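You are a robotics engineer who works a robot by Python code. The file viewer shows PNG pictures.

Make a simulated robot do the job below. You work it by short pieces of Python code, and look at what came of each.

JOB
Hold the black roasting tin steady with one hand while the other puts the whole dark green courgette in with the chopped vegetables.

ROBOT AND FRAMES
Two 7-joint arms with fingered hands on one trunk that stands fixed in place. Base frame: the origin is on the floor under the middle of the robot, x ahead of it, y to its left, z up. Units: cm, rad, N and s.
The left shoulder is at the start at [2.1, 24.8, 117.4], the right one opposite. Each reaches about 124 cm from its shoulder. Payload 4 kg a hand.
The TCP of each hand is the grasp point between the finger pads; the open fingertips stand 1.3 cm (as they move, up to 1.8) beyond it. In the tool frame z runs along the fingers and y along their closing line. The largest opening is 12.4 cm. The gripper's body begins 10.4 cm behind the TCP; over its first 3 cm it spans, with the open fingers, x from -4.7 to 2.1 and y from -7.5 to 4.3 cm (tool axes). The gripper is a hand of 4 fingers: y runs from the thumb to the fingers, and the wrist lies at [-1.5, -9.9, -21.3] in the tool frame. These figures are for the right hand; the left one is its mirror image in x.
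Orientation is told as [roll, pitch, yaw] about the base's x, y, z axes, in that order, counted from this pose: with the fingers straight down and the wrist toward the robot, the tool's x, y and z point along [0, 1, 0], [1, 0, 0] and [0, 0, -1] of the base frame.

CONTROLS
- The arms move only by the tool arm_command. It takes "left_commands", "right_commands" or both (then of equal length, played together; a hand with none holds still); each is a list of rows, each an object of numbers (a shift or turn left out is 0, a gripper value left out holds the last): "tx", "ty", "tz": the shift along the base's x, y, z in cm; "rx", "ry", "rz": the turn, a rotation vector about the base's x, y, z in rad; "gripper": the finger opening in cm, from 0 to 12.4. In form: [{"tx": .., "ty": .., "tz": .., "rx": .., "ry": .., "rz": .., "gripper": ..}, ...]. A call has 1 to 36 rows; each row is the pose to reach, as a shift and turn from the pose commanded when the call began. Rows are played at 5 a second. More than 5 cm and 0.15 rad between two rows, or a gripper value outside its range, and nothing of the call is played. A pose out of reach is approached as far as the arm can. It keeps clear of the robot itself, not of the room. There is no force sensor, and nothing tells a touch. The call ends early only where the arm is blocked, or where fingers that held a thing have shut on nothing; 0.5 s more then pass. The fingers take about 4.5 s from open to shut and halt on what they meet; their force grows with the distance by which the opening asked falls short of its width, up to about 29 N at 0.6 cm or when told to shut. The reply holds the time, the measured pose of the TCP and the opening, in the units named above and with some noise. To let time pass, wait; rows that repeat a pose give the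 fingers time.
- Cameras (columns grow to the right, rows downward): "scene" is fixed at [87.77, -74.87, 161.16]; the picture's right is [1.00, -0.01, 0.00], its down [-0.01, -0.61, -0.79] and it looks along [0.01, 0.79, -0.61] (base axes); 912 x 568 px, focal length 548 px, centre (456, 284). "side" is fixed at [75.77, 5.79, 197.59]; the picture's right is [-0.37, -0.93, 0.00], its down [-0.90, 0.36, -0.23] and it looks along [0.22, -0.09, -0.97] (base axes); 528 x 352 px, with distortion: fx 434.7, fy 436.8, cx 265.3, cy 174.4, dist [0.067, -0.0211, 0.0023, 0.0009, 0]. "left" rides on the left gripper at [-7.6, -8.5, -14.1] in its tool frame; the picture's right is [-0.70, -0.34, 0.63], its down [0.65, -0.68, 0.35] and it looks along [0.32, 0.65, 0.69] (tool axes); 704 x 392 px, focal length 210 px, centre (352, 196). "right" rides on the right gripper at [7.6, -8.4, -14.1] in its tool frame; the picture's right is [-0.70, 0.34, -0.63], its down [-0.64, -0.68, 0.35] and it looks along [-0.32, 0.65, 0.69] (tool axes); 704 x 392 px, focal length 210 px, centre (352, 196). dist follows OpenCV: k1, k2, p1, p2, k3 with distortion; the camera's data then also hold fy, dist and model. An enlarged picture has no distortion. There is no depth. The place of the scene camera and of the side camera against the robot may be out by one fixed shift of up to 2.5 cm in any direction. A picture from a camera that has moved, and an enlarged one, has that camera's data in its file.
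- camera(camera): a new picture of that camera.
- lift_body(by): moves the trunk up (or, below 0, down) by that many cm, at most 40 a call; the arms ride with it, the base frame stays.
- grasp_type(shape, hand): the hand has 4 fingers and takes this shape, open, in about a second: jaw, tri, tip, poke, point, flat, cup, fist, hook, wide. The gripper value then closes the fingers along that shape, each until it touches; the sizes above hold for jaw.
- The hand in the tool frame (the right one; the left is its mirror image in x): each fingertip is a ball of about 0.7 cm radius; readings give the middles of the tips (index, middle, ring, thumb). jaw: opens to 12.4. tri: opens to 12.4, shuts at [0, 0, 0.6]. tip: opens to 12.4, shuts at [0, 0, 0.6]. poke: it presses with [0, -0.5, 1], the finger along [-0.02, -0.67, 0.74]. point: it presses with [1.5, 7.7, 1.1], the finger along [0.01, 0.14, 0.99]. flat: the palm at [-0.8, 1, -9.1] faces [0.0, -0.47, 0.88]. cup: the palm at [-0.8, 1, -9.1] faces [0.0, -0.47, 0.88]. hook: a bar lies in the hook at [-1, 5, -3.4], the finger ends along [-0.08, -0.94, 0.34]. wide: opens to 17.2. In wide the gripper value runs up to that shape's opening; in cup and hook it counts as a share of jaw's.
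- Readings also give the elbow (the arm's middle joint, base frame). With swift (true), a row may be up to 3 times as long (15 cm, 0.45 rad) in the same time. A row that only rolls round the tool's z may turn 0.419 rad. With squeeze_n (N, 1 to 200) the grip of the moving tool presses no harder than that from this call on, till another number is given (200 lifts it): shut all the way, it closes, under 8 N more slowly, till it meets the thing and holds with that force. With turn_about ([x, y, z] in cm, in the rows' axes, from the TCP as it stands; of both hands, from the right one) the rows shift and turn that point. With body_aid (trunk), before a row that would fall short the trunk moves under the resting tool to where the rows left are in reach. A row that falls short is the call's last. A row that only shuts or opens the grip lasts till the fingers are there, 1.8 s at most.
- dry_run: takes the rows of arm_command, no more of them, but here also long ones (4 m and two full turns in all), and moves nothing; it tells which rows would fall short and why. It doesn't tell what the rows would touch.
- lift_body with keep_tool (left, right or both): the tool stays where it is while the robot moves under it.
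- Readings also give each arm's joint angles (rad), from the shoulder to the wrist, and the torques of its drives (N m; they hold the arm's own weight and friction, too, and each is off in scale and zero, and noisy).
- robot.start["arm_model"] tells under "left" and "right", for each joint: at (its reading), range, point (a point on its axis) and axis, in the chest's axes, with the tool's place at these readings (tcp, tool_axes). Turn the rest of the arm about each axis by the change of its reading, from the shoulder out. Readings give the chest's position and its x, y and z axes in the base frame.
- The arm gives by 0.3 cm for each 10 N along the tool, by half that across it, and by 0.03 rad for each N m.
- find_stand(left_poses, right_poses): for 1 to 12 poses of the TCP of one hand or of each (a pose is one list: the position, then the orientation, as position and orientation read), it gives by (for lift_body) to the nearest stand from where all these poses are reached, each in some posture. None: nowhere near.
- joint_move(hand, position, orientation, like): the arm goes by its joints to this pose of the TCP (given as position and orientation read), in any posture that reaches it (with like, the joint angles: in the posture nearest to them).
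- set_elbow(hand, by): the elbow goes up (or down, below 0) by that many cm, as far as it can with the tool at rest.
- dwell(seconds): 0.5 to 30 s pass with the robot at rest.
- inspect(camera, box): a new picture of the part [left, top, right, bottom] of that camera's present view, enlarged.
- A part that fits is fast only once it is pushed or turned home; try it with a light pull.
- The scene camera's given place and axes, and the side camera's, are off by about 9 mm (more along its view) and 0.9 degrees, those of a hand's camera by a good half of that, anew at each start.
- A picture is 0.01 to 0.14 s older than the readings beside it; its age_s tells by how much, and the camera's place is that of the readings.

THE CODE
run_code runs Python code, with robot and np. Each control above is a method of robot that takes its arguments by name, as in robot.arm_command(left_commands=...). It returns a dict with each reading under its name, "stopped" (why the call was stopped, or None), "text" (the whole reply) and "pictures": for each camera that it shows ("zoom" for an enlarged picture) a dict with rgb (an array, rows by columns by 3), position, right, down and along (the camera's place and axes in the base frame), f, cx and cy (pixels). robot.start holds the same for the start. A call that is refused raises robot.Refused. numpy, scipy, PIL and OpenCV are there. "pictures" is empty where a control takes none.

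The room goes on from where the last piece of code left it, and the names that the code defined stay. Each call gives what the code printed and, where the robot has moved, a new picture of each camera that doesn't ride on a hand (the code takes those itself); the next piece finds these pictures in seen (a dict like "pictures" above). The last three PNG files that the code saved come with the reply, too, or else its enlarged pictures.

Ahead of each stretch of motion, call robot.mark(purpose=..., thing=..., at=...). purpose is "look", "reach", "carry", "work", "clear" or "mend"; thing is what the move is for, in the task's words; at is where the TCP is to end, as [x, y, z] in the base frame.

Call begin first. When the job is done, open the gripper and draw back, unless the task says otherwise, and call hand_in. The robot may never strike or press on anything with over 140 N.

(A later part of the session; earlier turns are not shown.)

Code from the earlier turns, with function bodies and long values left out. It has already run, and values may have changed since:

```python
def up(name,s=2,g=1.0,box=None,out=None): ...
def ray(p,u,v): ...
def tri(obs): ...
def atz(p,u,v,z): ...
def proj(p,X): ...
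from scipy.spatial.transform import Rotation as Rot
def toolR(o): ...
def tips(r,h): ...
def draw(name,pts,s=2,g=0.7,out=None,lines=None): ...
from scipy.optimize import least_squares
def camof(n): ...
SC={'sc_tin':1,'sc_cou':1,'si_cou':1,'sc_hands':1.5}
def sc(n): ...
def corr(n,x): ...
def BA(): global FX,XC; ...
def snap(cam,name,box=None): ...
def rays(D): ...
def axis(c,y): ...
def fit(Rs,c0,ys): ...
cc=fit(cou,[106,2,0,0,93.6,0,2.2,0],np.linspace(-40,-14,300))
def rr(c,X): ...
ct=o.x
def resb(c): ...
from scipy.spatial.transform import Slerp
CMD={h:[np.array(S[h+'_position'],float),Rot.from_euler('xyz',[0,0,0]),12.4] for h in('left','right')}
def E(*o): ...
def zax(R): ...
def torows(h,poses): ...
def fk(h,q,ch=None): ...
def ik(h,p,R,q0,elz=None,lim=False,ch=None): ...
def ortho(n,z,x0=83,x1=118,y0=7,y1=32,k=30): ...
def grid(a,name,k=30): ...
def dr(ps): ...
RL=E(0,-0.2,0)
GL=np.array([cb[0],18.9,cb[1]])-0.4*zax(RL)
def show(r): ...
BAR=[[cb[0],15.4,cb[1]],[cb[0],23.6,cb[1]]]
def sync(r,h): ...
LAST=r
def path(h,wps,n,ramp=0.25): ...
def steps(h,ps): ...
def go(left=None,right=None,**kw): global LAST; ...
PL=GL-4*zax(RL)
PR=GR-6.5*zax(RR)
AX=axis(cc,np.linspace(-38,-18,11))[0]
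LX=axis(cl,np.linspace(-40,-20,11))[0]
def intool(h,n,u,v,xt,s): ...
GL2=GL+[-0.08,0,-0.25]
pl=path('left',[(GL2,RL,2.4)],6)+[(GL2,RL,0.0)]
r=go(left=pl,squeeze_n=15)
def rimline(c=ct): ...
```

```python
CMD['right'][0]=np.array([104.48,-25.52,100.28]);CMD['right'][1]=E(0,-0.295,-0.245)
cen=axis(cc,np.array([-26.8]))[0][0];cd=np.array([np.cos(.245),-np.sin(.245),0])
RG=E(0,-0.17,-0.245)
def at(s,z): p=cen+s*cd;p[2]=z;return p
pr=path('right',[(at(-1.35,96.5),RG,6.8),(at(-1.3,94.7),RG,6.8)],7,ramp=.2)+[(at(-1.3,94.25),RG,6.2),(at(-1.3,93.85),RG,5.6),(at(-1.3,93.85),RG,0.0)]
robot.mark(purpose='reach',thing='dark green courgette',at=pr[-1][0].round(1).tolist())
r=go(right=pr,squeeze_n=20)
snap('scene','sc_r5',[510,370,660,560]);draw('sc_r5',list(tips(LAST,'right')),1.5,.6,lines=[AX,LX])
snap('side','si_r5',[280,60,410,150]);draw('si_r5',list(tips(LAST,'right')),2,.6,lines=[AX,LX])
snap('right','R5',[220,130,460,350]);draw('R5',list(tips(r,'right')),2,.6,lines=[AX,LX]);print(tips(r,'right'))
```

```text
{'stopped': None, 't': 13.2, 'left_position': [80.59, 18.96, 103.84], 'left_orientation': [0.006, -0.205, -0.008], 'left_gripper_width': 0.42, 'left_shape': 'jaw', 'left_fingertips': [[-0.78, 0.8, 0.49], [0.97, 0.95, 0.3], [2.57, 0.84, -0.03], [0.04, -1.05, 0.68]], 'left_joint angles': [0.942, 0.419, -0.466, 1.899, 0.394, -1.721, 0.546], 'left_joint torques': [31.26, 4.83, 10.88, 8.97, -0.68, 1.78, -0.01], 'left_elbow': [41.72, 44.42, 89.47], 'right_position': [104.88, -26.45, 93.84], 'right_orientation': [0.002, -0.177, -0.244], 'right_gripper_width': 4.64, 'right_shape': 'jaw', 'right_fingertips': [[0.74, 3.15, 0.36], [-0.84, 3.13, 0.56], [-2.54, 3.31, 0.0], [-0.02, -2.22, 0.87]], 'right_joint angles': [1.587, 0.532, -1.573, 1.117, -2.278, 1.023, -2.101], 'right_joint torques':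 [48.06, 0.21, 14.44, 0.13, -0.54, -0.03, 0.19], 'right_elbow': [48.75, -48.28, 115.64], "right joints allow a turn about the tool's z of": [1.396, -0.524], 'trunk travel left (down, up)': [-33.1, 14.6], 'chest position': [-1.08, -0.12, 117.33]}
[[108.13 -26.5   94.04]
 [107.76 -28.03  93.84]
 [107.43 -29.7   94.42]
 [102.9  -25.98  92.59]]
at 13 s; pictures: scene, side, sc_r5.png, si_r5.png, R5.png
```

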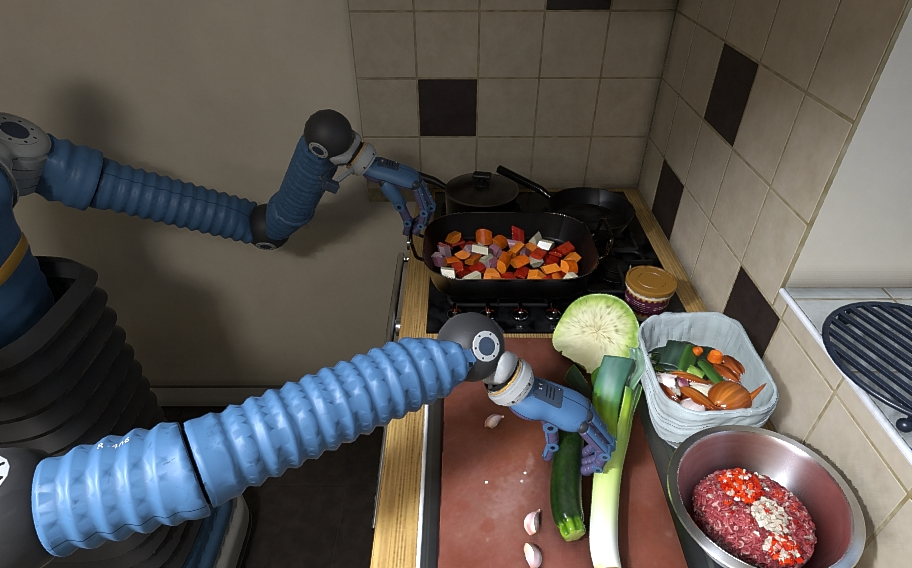

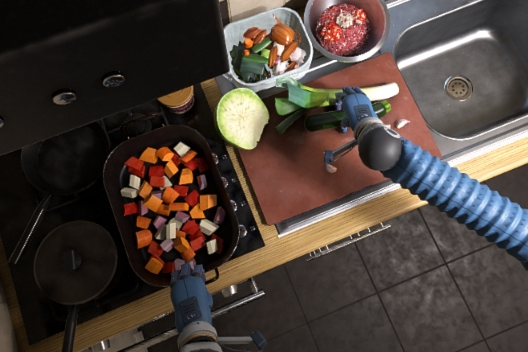

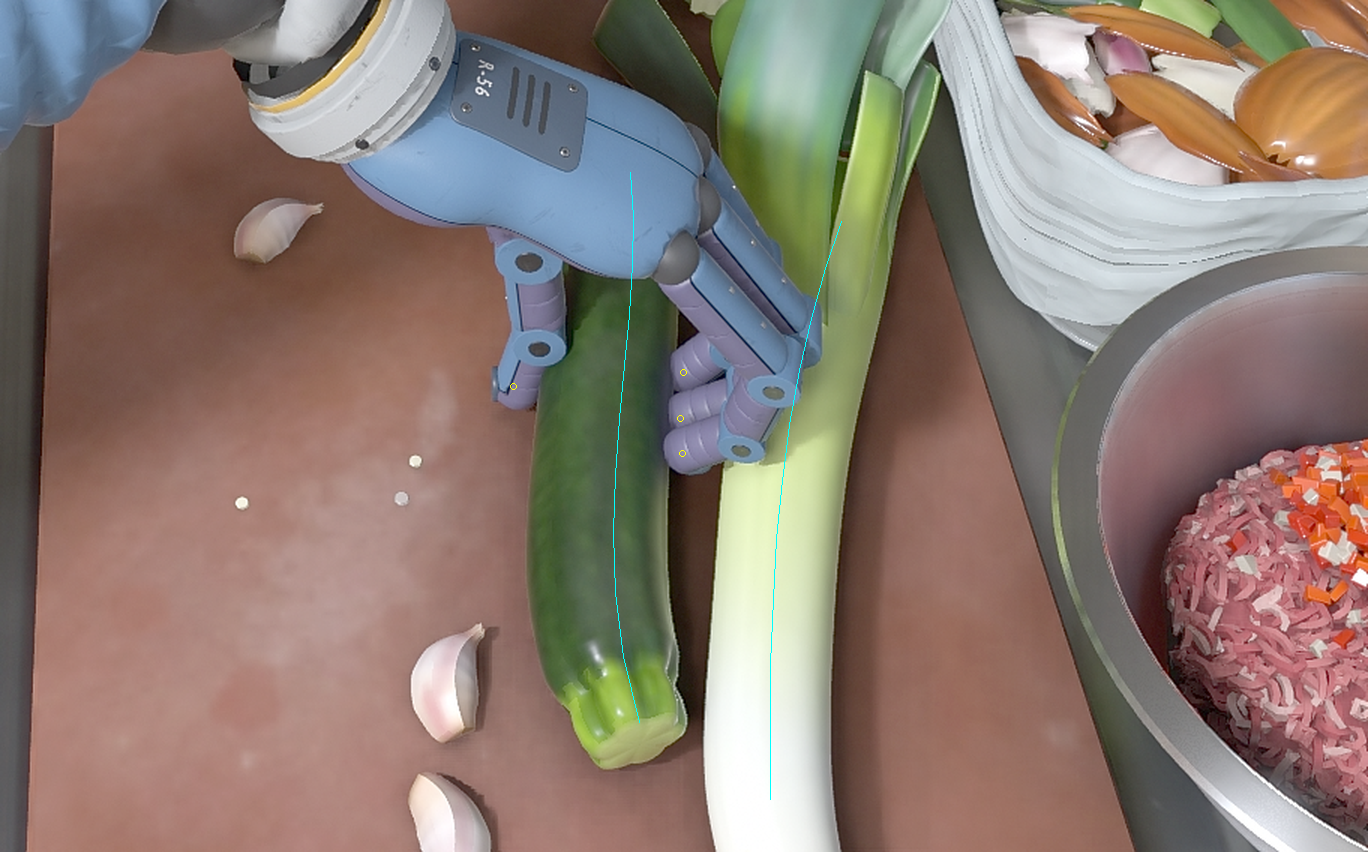

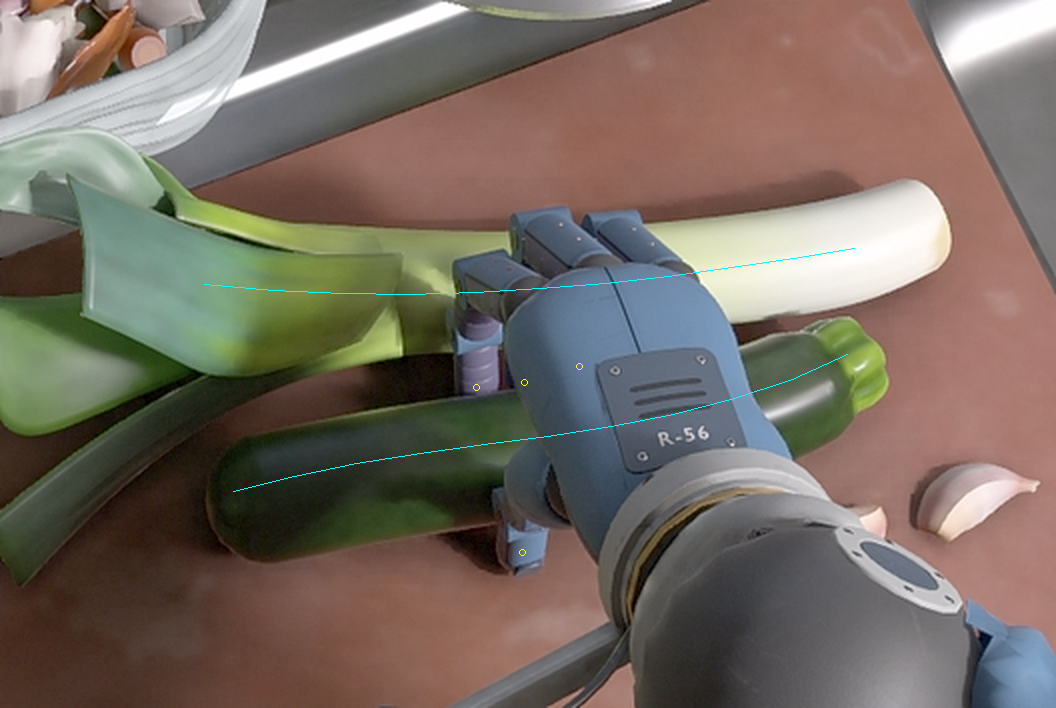

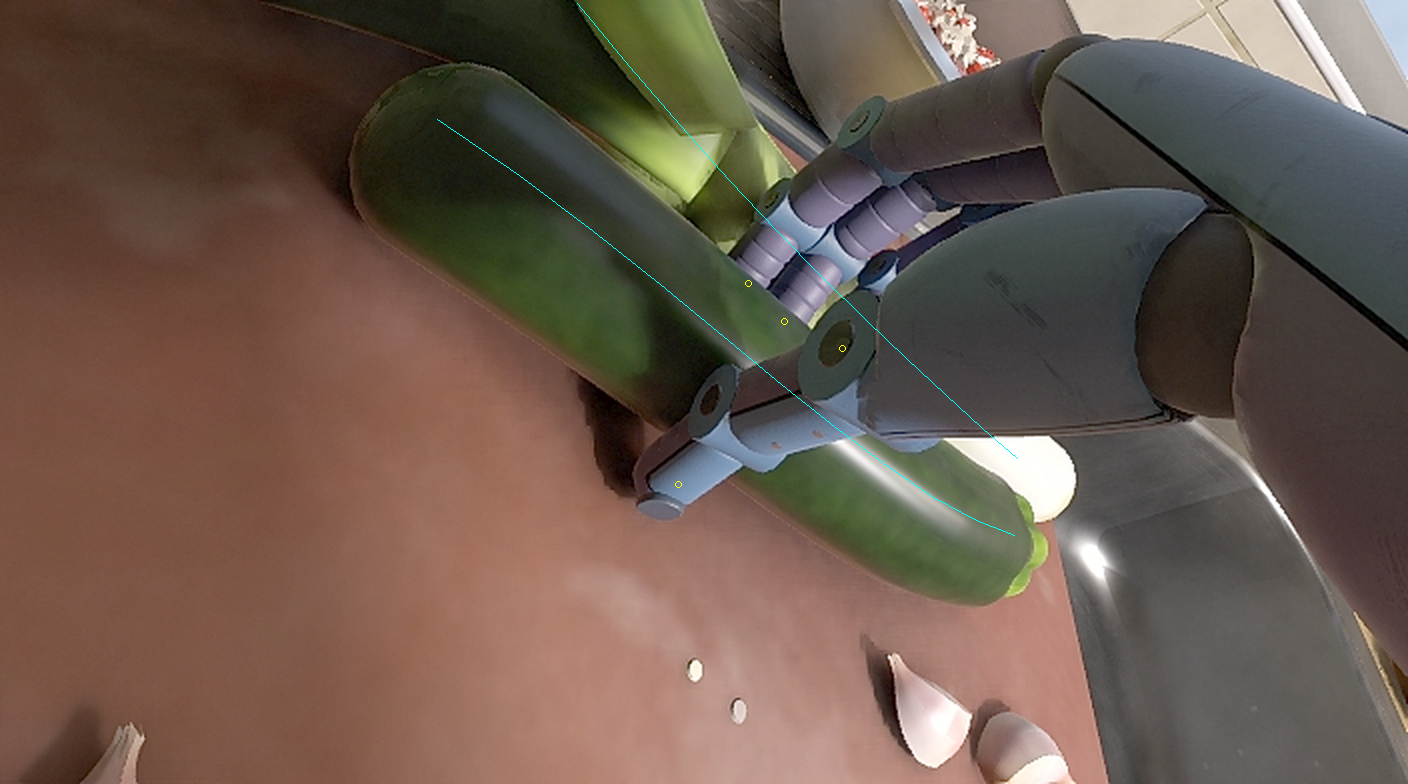

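```python
def sim(h,ps,q):
    ch=[np.array(LAST['chest position']),np.array(LAST['chest axes']).T];out=[]
    A=[tuple(CMD[h])]+ps
    for a,b in zip(A,A[1:]):
        for s in (.33,.67,1):
            q,e,pts=ik(h,a[0]*(1-s)+b[0]*s+[-.6,0,.6],Slerp([0,1],Rot.concatenate([a[1],b[1]]))(s),q,lim=True,ch=ch)
        out.append(np.r_[q,e,pts[3]])
    return np.array(out)
LIFT=(np.array([103.3,-26.0,100.5]),E(0,-.25,-.24),0)
for pm,pf in((-0.7,-0.35),(-0.85,-0.35)):
    W=[LIFT,([100.5,-17,107],E(0,-.5,0.0),0),([99,1,108],E(0,pm,0.55),0),([98.5,12,106],E(0,pm+.05,1.1),0),([98.5,16,102.5],E(0,pf-.05,1.4),0),([98.5,16,98],E(0,pf,1.4),0)]
    ps=path('right',W,30,.12);print(pm,steps('right',ps),robot.dry_run(right_commands=torows('right',ps))['text'].split('\n')[0])
    print(sim('right',ps,LAST['right_joint angles'])[5:])
```

```text
-0.7 (np.float64(3.1477064836282658), 0.10041077024184003) every row is in reach
[[  1.67   0.61  -1.56   1.37  -2.43   1.05  -1.99   0.    46.87 -51.82 119.33]
 [  1.67   0.62  -1.56   1.43  -2.49   1.01  -1.98   0.    46.66 -52.15 119.46]
 [  1.67   0.62  -1.55   1.47  -2.53   0.96  -1.97   0.    46.65 -52.19 119.3 ]
 [  1.66   0.62  -1.55   1.49  -2.57   0.91  -1.96   0.    46.78 -51.99 118.95]
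 [  1.65   0.61  -1.54   1.5   -2.6    0.85  -1.96   0.    47.01 -51.63 118.52]
 [  1.64   0.6   -1.54   1.51  -2.63   0.79  -1.97   0.    47.33 -51.11 118.05]
 [  1.63   0.58  -1.53   1.51  -2.65   0.72  -1.98   0.    47.71 -50.45 117.61]
 [  1.62   0.57  -1.53   1.5   -2.65   0.64  -2.     0.    48.14 -49.68 117.32]
 [  1.62   0.55  -1.54   1.48  -2.64   0.56  -2.03   0.    48.59 -48.82 117.34]
 [  1.64   0.53  -1.57   1.46  -2.59   0.47  -2.07   0.    49.05 -47.9  117.93]
 [  1.67   0.51  -1.62   1.42  -2.5    0.37  -2.13   0.    49.49 -46.89 119.35]
 [  1.73   0.48  -1.71   1.38  -2.39   0.26  -2.18   0.    49.92 -45.58 121.71]
 [  1.82   0.43  -1.87   1.34  -2.27   0.11  -2.2    0.    50.27 -43.54 125.47]
 [  1.91   0.36  -2.06   1.28  -2.21  -0.06  -2.14   0.    50.46 -40.41 129.73]
 [  1.97   0.29  -2.19   1.23  -2.22  -0.21  -2.04   0.    50.68 -37.13 132.28]
 [  1.99   0.23  -2.28   1.16  -2.25  -0.34  -1.96   0.    50.99 -34.26 133.29]
 [  1.99   0.18  -2.34   1.1   -2.29  -0.45  -1.89   0.    51.36 -31.78 133.43]
 [  1.99   0.13  -2.4    1.02  -2.33  -0.56  -1.82   0.    51.71 -29.03 133.29]
 [  1.98   0.06  -2.47   0.91  -2.39  -0.69  -1.72   0.    52.03 -25.63 132.81]
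 [  1.96  -0.01  -2.53   0.8   -2.45  -0.81  -1.64   0.    52.3  -22.3  131.68]
 [  1.93  -0.06  -2.57   0.7   -2.51  -0.9   -1.57   0.    52.55 -19.86 130.08]
 [  1.91  -0.08  -2.57   0.65  -2.58  -0.93  -1.53   0.    52.72 -18.8  128.89]
 [  1.89  -0.09  -2.57   0.64  -2.61  -0.92  -1.52   0.    52.9  -18.43 127.84]
 [  1.87  -0.09  -2.57   0.63  -2.63  -0.92  -1.52   0.    53.06 -18.2  126.91]
 [  1.86  -0.09  -2.57   0.63  -2.64  -0.91  -1.52   0.    53.13 -18.09 126.45]]
-0.85 (np.float64(3.3481955780275974), 0.10914635386612932) every row is in reach
[[  1.67   0.61  -1.56   1.39  -2.44   1.04  -1.99   0.    46.82 -51.89 119.47]
 [  1.67   0.62  -1.55   1.44  -2.5    0.99  -1.98   0.    46.67 -52.13 119.47]
 [  1.66   0.62  -1.55   1.48  -2.56   0.94  -1.96   0.    46.68 -52.15 119.05]
 [  1.65   0.62  -1.54   1.51  -2.63   0.88  -1.94   0.    46.76 -52.05 118.33]
 [  1.62   0.61  -1.53   1.53  -2.7    0.82  -1.91   0.    46.91 -51.83 117.38]
 [  1.6    0.6   -1.51   1.54  -2.78   0.75  -1.89   0.    47.12 -51.46 116.24]
 [  1.57   0.59  -1.49   1.54  -2.86   0.67  -1.86   0.    47.38 -50.93 115.01]
 [  1.41   0.56  -1.28   1.53  -2.86   0.62  -2.05   0.    47.49 -49.37 108.69]
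 [  1.41   0.54  -1.28   1.51  -2.86   0.53  -2.07   0.    47.83 -48.62 108.37]
 [  1.43   0.53  -1.31   1.48  -2.82   0.44  -2.09   0.    48.3  -47.93 109.03]
 [  1.47   0.51  -1.38   1.45  -2.74   0.34  -2.12   0.    48.91 -47.27 110.83]
 [  1.54   0.5   -1.48   1.4   -2.65   0.22  -2.14   0.    49.61 -46.42 113.55]
 [  1.62   0.47  -1.62   1.35  -2.56   0.07  -2.13   0.    50.34 -45.07 117.12]
 [  1.71   0.42  -1.77   1.28  -2.52  -0.08  -2.08   0.    51.03 -43.05 120.62]
 [  1.76   0.37  -1.88   1.22  -2.52  -0.21  -2.01   0.    51.62 -40.66 123.06]
 [  1.79   0.33  -1.96   1.15  -2.54  -0.33  -1.94   0.    52.13 -38.33 124.44]
 [  1.82   0.28  -2.03   1.08  -2.56  -0.44  -1.87   0.    52.54 -35.98 125.5 ]
 [  1.85   0.21  -2.13   1.    -2.6   -0.55  -1.77   0.    52.86 -32.76 127.07]
 [  1.88   0.14  -2.22   0.9   -2.65  -0.67  -1.67   0.    53.06 -29.04 128.24]
 [  1.89   0.06  -2.3    0.8   -2.7   -0.77  -1.57   0.    53.15 -25.38 128.6 ]
 [  1.89  -0.    -2.37   0.71  -2.75  -0.86  -1.51   0.    53.16 -22.34 128.27]
 [  1.88  -0.04  -2.41   0.65  -2.77  -0.9   -1.47   0.    53.14 -20.55 127.77]
 [  1.86  -0.05  -2.43   0.64  -2.79  -0.9   -1.46   0.    53.25 -19.89 126.92]
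 [  1.85  -0.06  -2.43   0.63  -2.79  -0.9   -1.46   0.    53.38 -19.54 125.99]
 [  1.84  -0.06  -2.44   0.63  -2.8   -0.9   -1.47   0.    53.44 -19.38 125.53]]
at 13 s; pictures: scene, side
```

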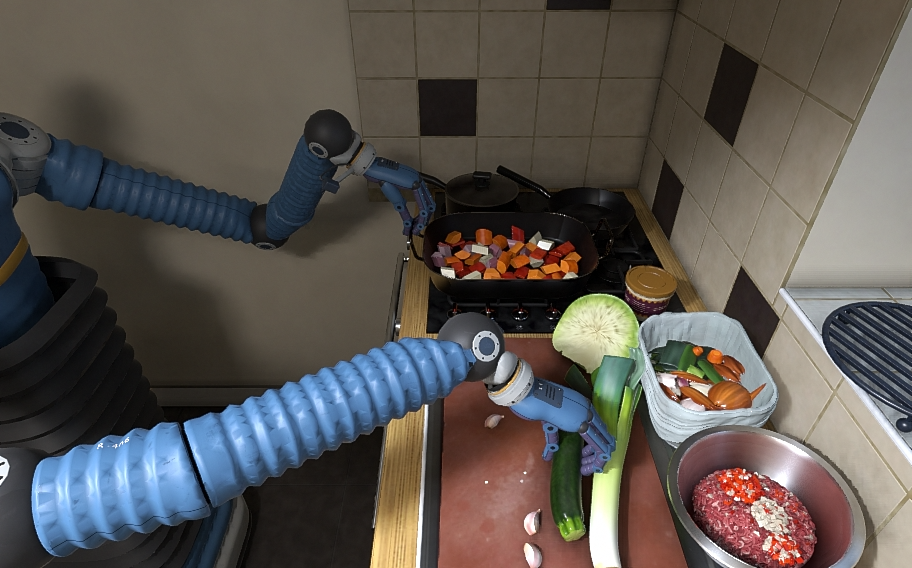

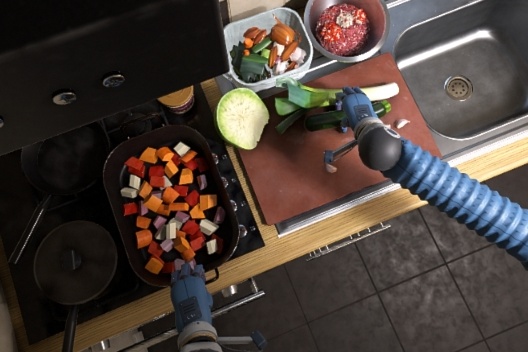

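```python
robot.mark(purpose='carry',thing='dark green courgette',at=[98.5,16,98])
r=go(right=path('right',[LIFT],5,.3))
snap('right','R6',[220,130,460,350]);draw('R6',list(tips(r,'right')),2,.6)
snap('scene','sc_r6',[490,330,660,540]);draw('sc_r6',list(tips(LAST,'right')),1.5,.6,lines=[LX])
```

```text
{'stopped': None, 't': 14.7, 'left_position': [80.59, 18.95, 103.83], 'left_orientation': [0.006, -0.205, -0.008], 'left_gripper_width': 0.41, 'left_shape': 'jaw', 'left_fingertips': [[-0.78, 0.8, 0.49], [0.97, 0.95, 0.3], [2.57, 0.84, -0.03], [-0.04, -0.98, 0.58]], 'left_joint angles': [0.942, 0.419, -0.466, 1.899, 0.394, -1.721, 0.546], 'left_joint torques': [31.4, 4.89, 11.13, 9.25, -0.58, 1.88, -0.03], 'left_elbow': [41.72, 44.42, 89.47], 'right_position': [103.31, -25.95, 100.34], 'right_orientation': [-0.004, -0.248, -0.242], 'right_gripper_width': 4.36, 'right_shape': 'jaw', 'right_fingertips': [[0.67, 3.0, 0.47], [-0.93, 3.09, 0.46], [-2.49, 3.14, 0.02], [0.01, -2.28, 0.82]], 'right_joint angles': [1.648, 0.579, -1.569, 1.239, -2.33, 1.08, -2.044], 'right_joint torques': [51.26, 0.84, 16.99, -0.37, -1.11, -0.52, 0.22], 'right_elbow': [47.69, -50.08, 118.44], "right joints allow a turn about the tool's z of": [1.745, -0.698], 'trunk travel left (down, up)': [-33.1, 14.6], 'chest position': [-1.06, -0.13, 117.33]}
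at 15 s; pictures: scene, side, R6.png, sc_r6.png
```

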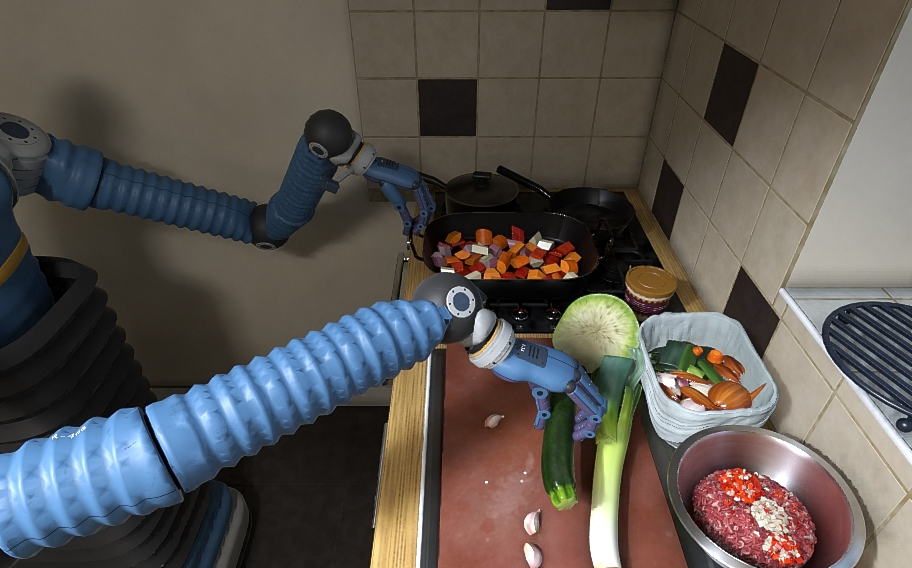

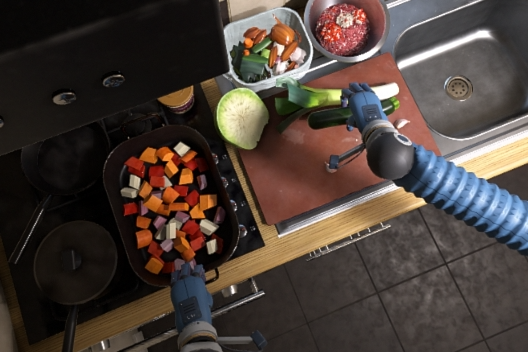

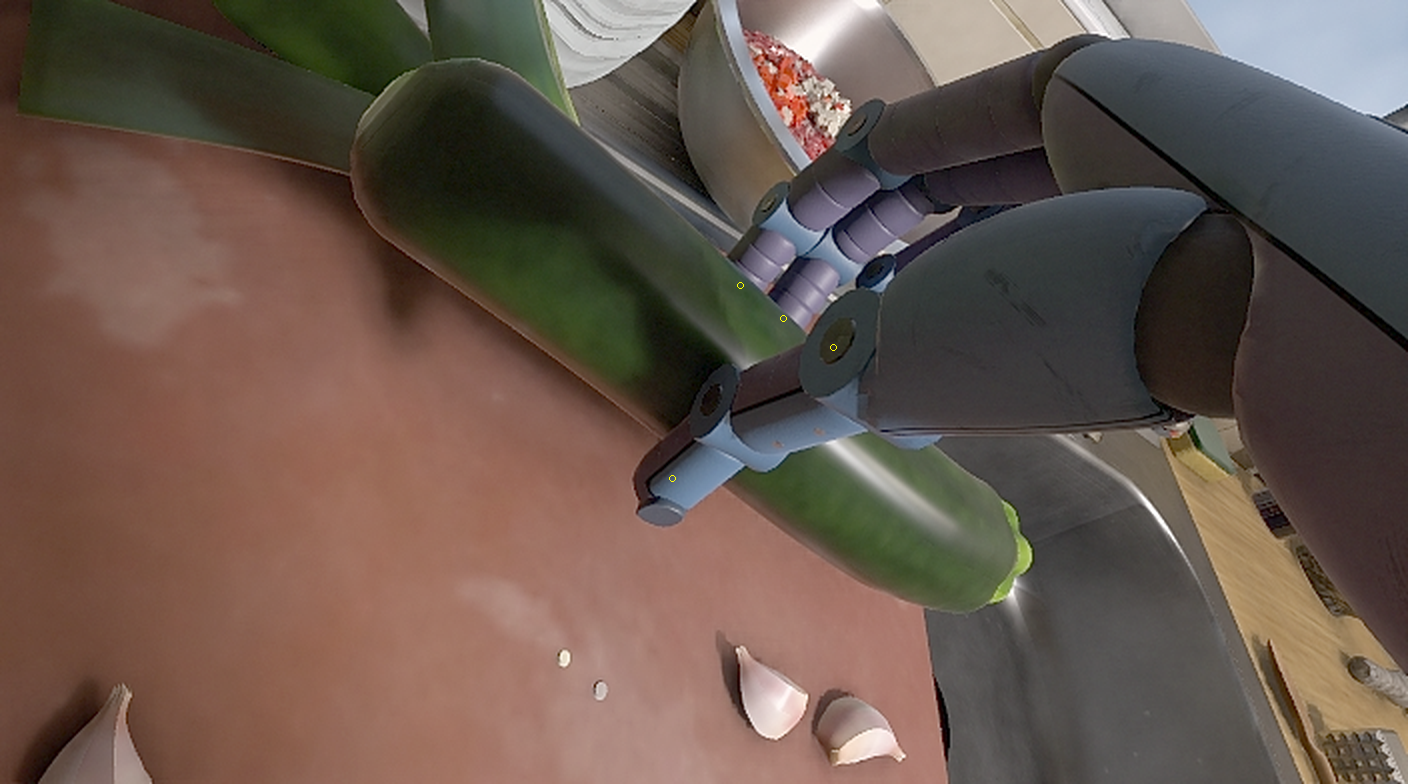

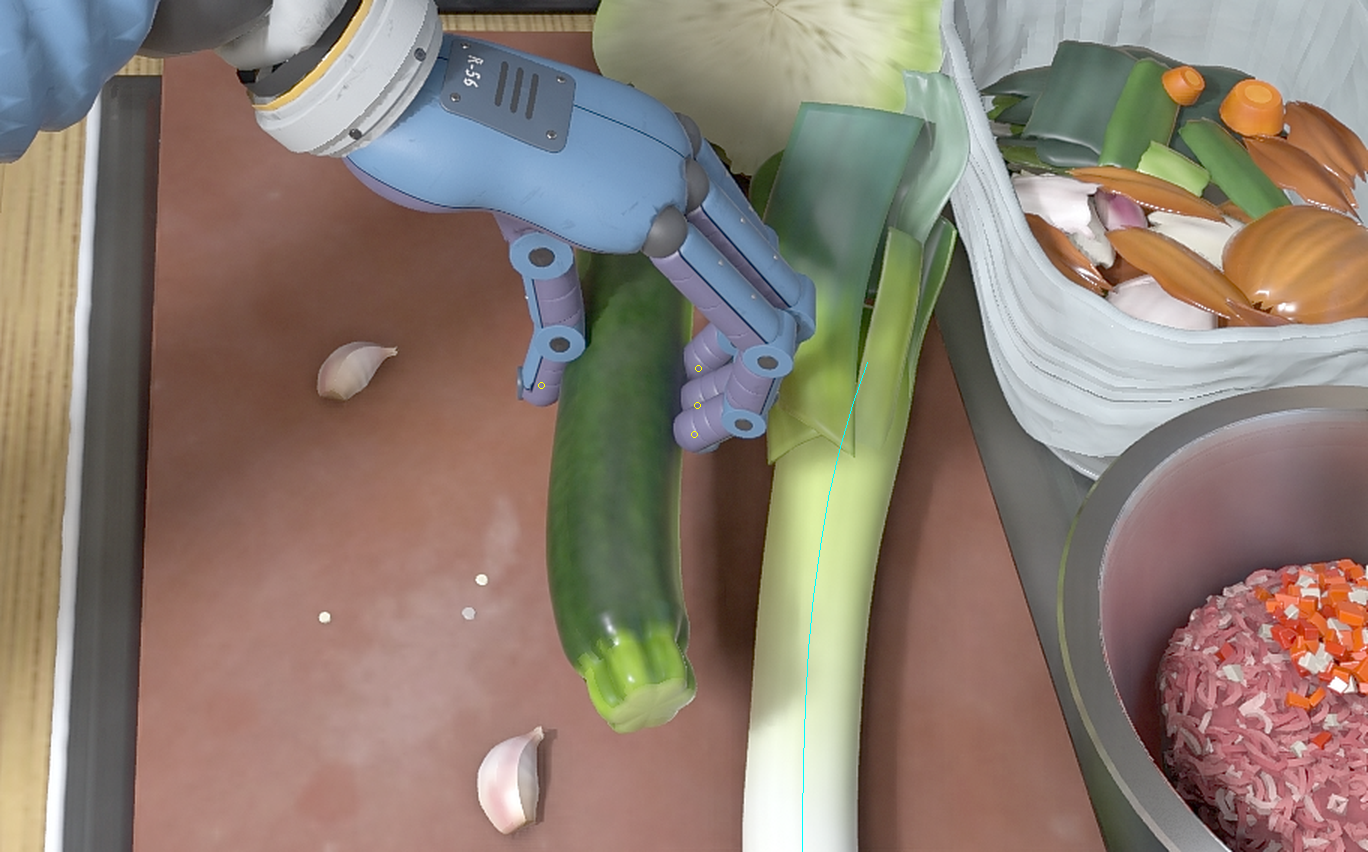

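```python
RP=E(0,-0.32,1.4);PP=np.array([99.2,14.5,98.1])
W=[([100.5,-17,107],E(0,-.5,0.0),0),([99,0,108],E(0,-.7,0.55),0),([99,11,106],E(0,-.65,1.1),0),(PP+[0,0,4],E(0,-.38,1.4),0)]
ps=path('right',W,22,.18);print(steps('right',ps))
t=robot.dry_run(right_commands=torows('right',ps+[(PP,RP,0),(PP+[-.5,-2,9],E(0,-.45,1.35),0)]))['text'];print(t)
if t.startswith('every row'):
    robot.mark(purpose='carry',thing='dark green courgette',at=PP.tolist())
    r=go(right=ps)
    snap('right','R7',[180,110,460,370]);draw('R7',list(tips(r,'right')),2,.6)
    snap('left','L7',[330,70,560,260]);draw('L7',list(tips(r,'right')),2,.6)
    snap('side','si_7',[90,115,270,300]);draw('si_7',list(tips(LAST,'right')),2,.6,lines=[rimline()])
```

```text
(np.float64(3.3060542115725546), 0.10481392756711883)
every row is in reach
right fingertips at the last pose, as now bent (base frame): [[98.7, 15.5, 107.8], [100.2, 15.3, 107.9], [101.8, 14.7, 108.3], [98.3, 10.9, 105.3]]
{'stopped': None, 't': 19.6, 'left_position': [80.56, 19.08, 103.93], 'left_orientation': [0.003, -0.205, -0.004], 'left_gripper_width': 0.42, 'left_shape': 'jaw', 'left_fingertips': [[-0.87, 0.87, 0.5], [0.93, 0.8, 0.53], [2.63, 0.8, -0.08], [-0.01, -0.96, 0.75]], 'left_joint angles': [0.942, 0.419, -0.468, 1.902, 0.391, -1.723, 0.548], 'left_joint torques': [29.29, 5.93, 10.83, 8.68, -0.41, 1.19, -0.19], 'left_elbow': [41.13, 44.43, 89.42], 'right_position': [99.21, 14.67, 101.98], 'right_orientation': [0.002, -0.384, 1.402], 'right_gripper_width': 4.19, 'right_shape': 'jaw', 'right_fingertips': [[0.67, 3.0, 0.47], [-0.93, 3.09, 0.46], [-2.49, 3.14, 0.02], [0.01, -2.28, 0.82]], 'right_joint angles': [1.876, -0.052, -2.484, 0.611, -2.705, -0.946, -1.487], 'right_joint torques': [57.0, 2.91, 5.96, -11.94, 0.88, 0.31, 0.09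], 'right_elbow': [53.3, -19.54, 127.44], "right joints allow a turn about the tool's z of": [0.698, -0.175], 'trunk travel left (down, up)': [-33.1, 14.6], 'chest position': [-1.12, 0.13, 117.4]}
at 20 s; pictures: scene, side, R7.png, L7.png, si_7.png
```

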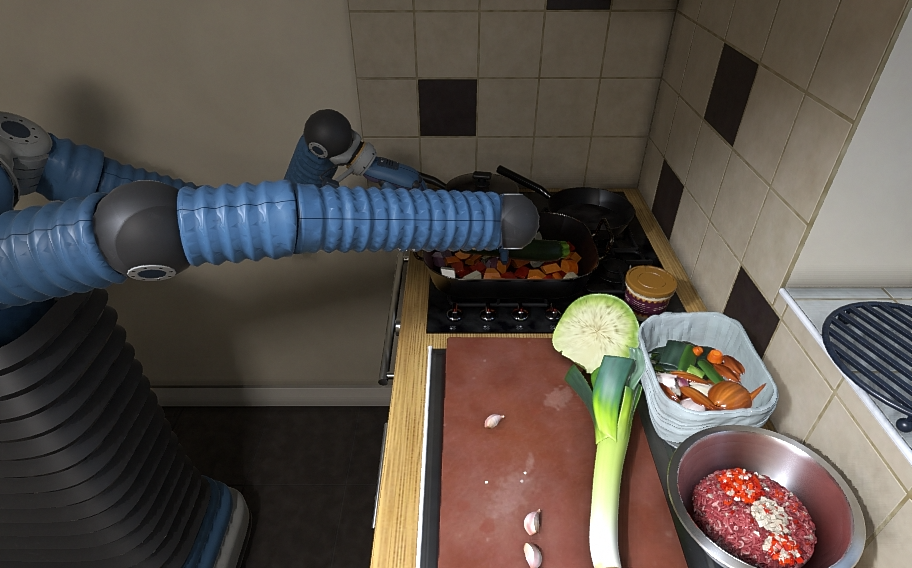

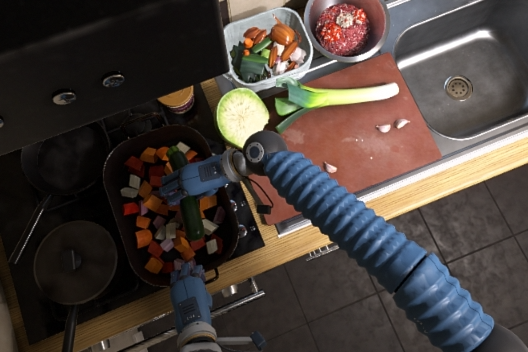

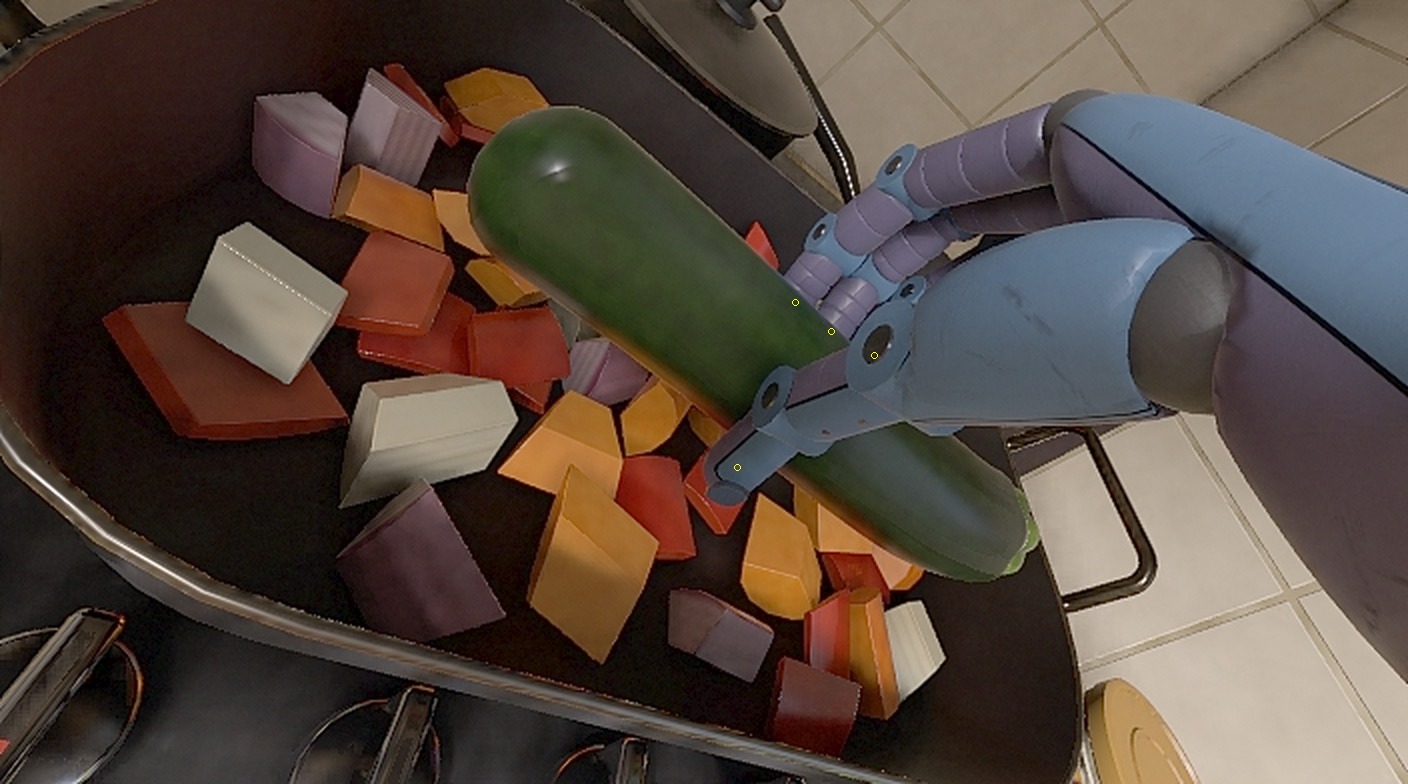

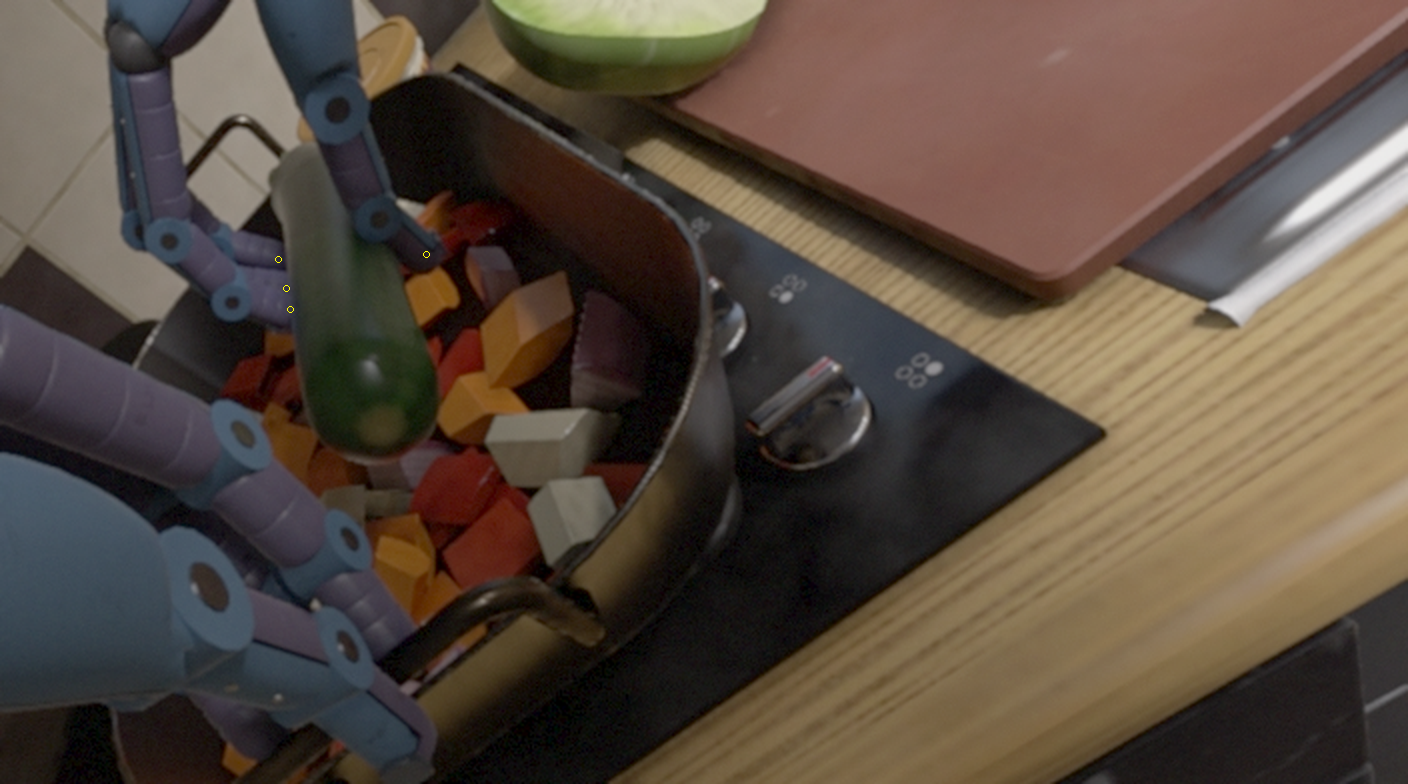

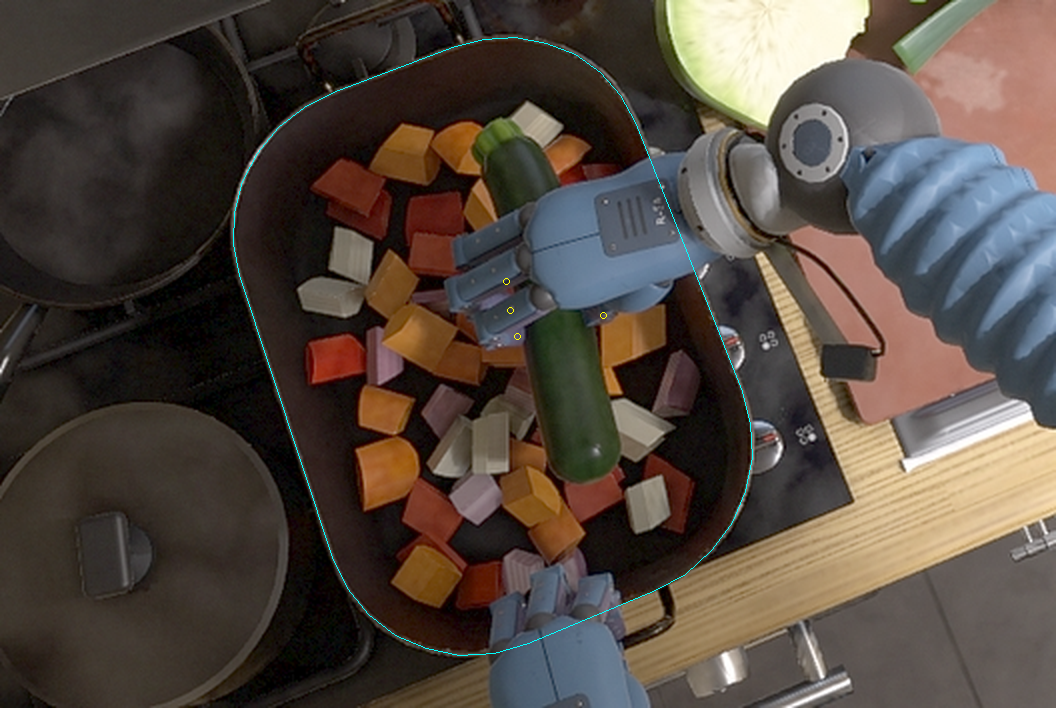

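```python
snap('scene','sc_7',[480,215,600,290]);up('sc_7',1.5,.55);SC['sc_7']=1.5
Rs=rays({'R7':[(640,140),(720,216),(790,284),(530,283),(620,345),(700,406),(850,516),(970,457)],'si_7':[(527,360),(540,430),(592,340),(612,415),(485,185),(553,170)],'L7':[(298,350),(289,240),(431,365),(403,280)]})
def ax2(c,x): t=(x-100)/10;return np.c_[x,c[0]+c[1]*t+c[2]*np.maximum(t,0)**2,c[3]+c[4]*t]
xs=np.linspace(90,111,200)
o=least_squares(lambda c:[np.linalg.norm(np.cross(ax2(c,xs)-o,d),axis=1).min()-2.16 for o,d in Rs],[15,-1.7,1,102,0]);print(o.x,np.abs(o.fun).max())
print(ax2(o.x,np.array([91,95,100,105,110.])))
def vt(a,b):
    X=lambda p:np.array([83+p[0]/30,32-p[1]/30,96])
    return tri([('si_v1',*proj('si_v1',X(a))),('sc_v',*proj('sc_v',X(b)))])
for n,a,b in [('red90',(249,390),(242,393)),('red90b',(255,473),(256,470)),('red94',(345,368),(346,392)),('red94b',(388,433),(388,448)),('white93',(322,491),(327,490)),('or96',(436,459),(435,466)),('tall',(462,438),(466,385)),('or106',(648,458),(648,480)),('or106b',(700,480),(700,478)),('or109',(735,440),(735,447)),('or110',(820,510),(820,510)),('or112',(880,410),(885,400)),('white112',(878,520),(880,507))]: print(n,vt(a,b))
```

```text
[ 15.61  -1.19  -0.01 101.51  -0.69] 0.3096727617676662
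[[ 91.    16.68 102.13]
 [ 95.    16.2  101.86]
 [100.    15.61 101.51]
 [105.    15.01 101.17]
 [110.    14.4  100.83]]
red90 (array([91.19, 18.99, 95.97]), [0.12, 0.12])
red90b (array([91.51, 16.23, 96.08]), [0.02, 0.02])
red94 (array([94.59, 19.81, 95.41]), [0.01, 0.01])
red94b (array([95.99, 17.61, 95.63]), [0.02, 0.02])
white93 (array([93.82, 15.64, 96.01]), [0.08, 0.08])
or96 (array([97.55, 16.71, 95.84]), [0.02, 0.02])
tall (array([98.24, 17.26, 97.3 ]), [0.11, 0.11])
or106 (array([104.74,  16.79,  95.45]), [0.01, 0.01])
or106b (array([106.32,  15.99,  96.06]), [0.0, 0.0])
or109 (array([107.55,  17.35,  95.84]), [0.0, 0.0])
or110 (array([110.33,  15.  ,  96.01]), [0.0, 0.0])
or112 (array([112.34,  18.31,  96.24]), [0.08, 0.08])
white112 (array([112.19,  14.64,  96.33]), [0.03, 0.03])
at 20 s; pictures: sc_7.png
```

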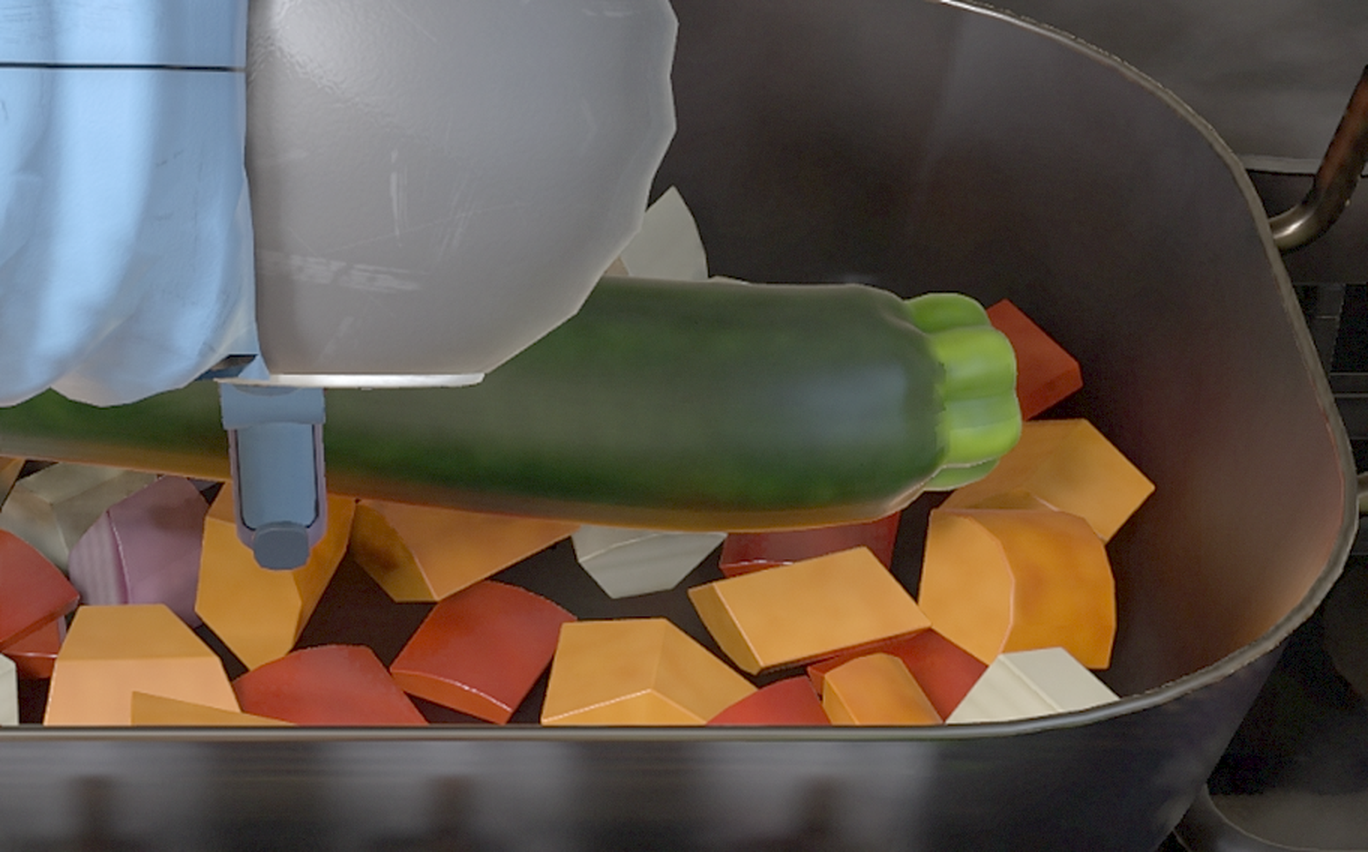

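```python
RP=Rot.from_rotvec([0,-0.04,0])*E(0,-0.34,1.4);PP=np.array([99.2,13.95,98.7])
ps=path('right',[(PP,RP,0)],6,.4)
t=robot.dry_run(right_commands=torows('right',ps))['text'];print(t)
if t.startswith('every row'):
    robot.mark(purpose='carry',thing='dark green courgette',at=PP.tolist())
    r=go(right=ps)
    snap('right','R8',[180,110,460,370]);draw('R8',list(tips(r,'right')),2,.6)
    snap('left','L8',[330,70,560,260]);draw('L8',list(tips(r,'right')),2,.6)
    snap('scene','sc_8',[480,215,600,290]);up('sc_8',1.5,.55)
```

```text
every row is in reach
right fingertips at the last pose, as now bent (base frame): [[99.0, 17.0, 99.1], [100.6, 16.9, 99.2], [102.1, 16.4, 99.7], [98.9, 12.1, 97.0]]
{'stopped': None, 't': 21.2, 'left_position': [80.55, 19.08, 103.93], 'left_orientation': [0.003, -0.205, -0.004], 'left_gripper_width': 0.42, 'left_shape': 'jaw', 'left_fingertips': [[-0.87, 0.87, 0.5], [0.93, 0.8, 0.53], [2.65, 0.96, 0.0], [0.02, -0.92, 0.65]], 'left_joint angles': [0.941, 0.419, -0.468, 1.901, 0.391, -1.721, 0.548], 'left_joint torques': [29.13, 4.54, 10.35, 8.36, -0.41, 1.21, -0.07], 'left_elbow': [41.53, 44.43, 89.57], 'right_position': [99.28, 14.07, 98.54], 'right_orientation': [-0.039, -0.352, 1.412], 'right_gripper_width': 4.34, 'right_shape': 'jaw', 'right_fingertips': [[0.67, 3.0, 0.47], [-1.02, 3.19, 0.39], [-2.58, 2.98, 0.13], [0.01, -2.28, 0.82]], 'right_joint angles': [1.843, -0.019, -2.391, 0.654, -2.852, -0.876, -1.494], 'right_joint torques': [54.25, 3.26, 7.49, -11.42, 0.97, 0.19, 0.11], 'right_elbow': [53.46, -21.34, 126.25], "right joints allow a turn about the tool's z of": [0.698, -0.175], 'trunk travel left (down, up)': [-33.1, 14.6], 'chest position': [-1.15, 0.12, 117.44]}
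at 21 s; pictures: scene, side, R8.png, L8.png, sc_8.png
```

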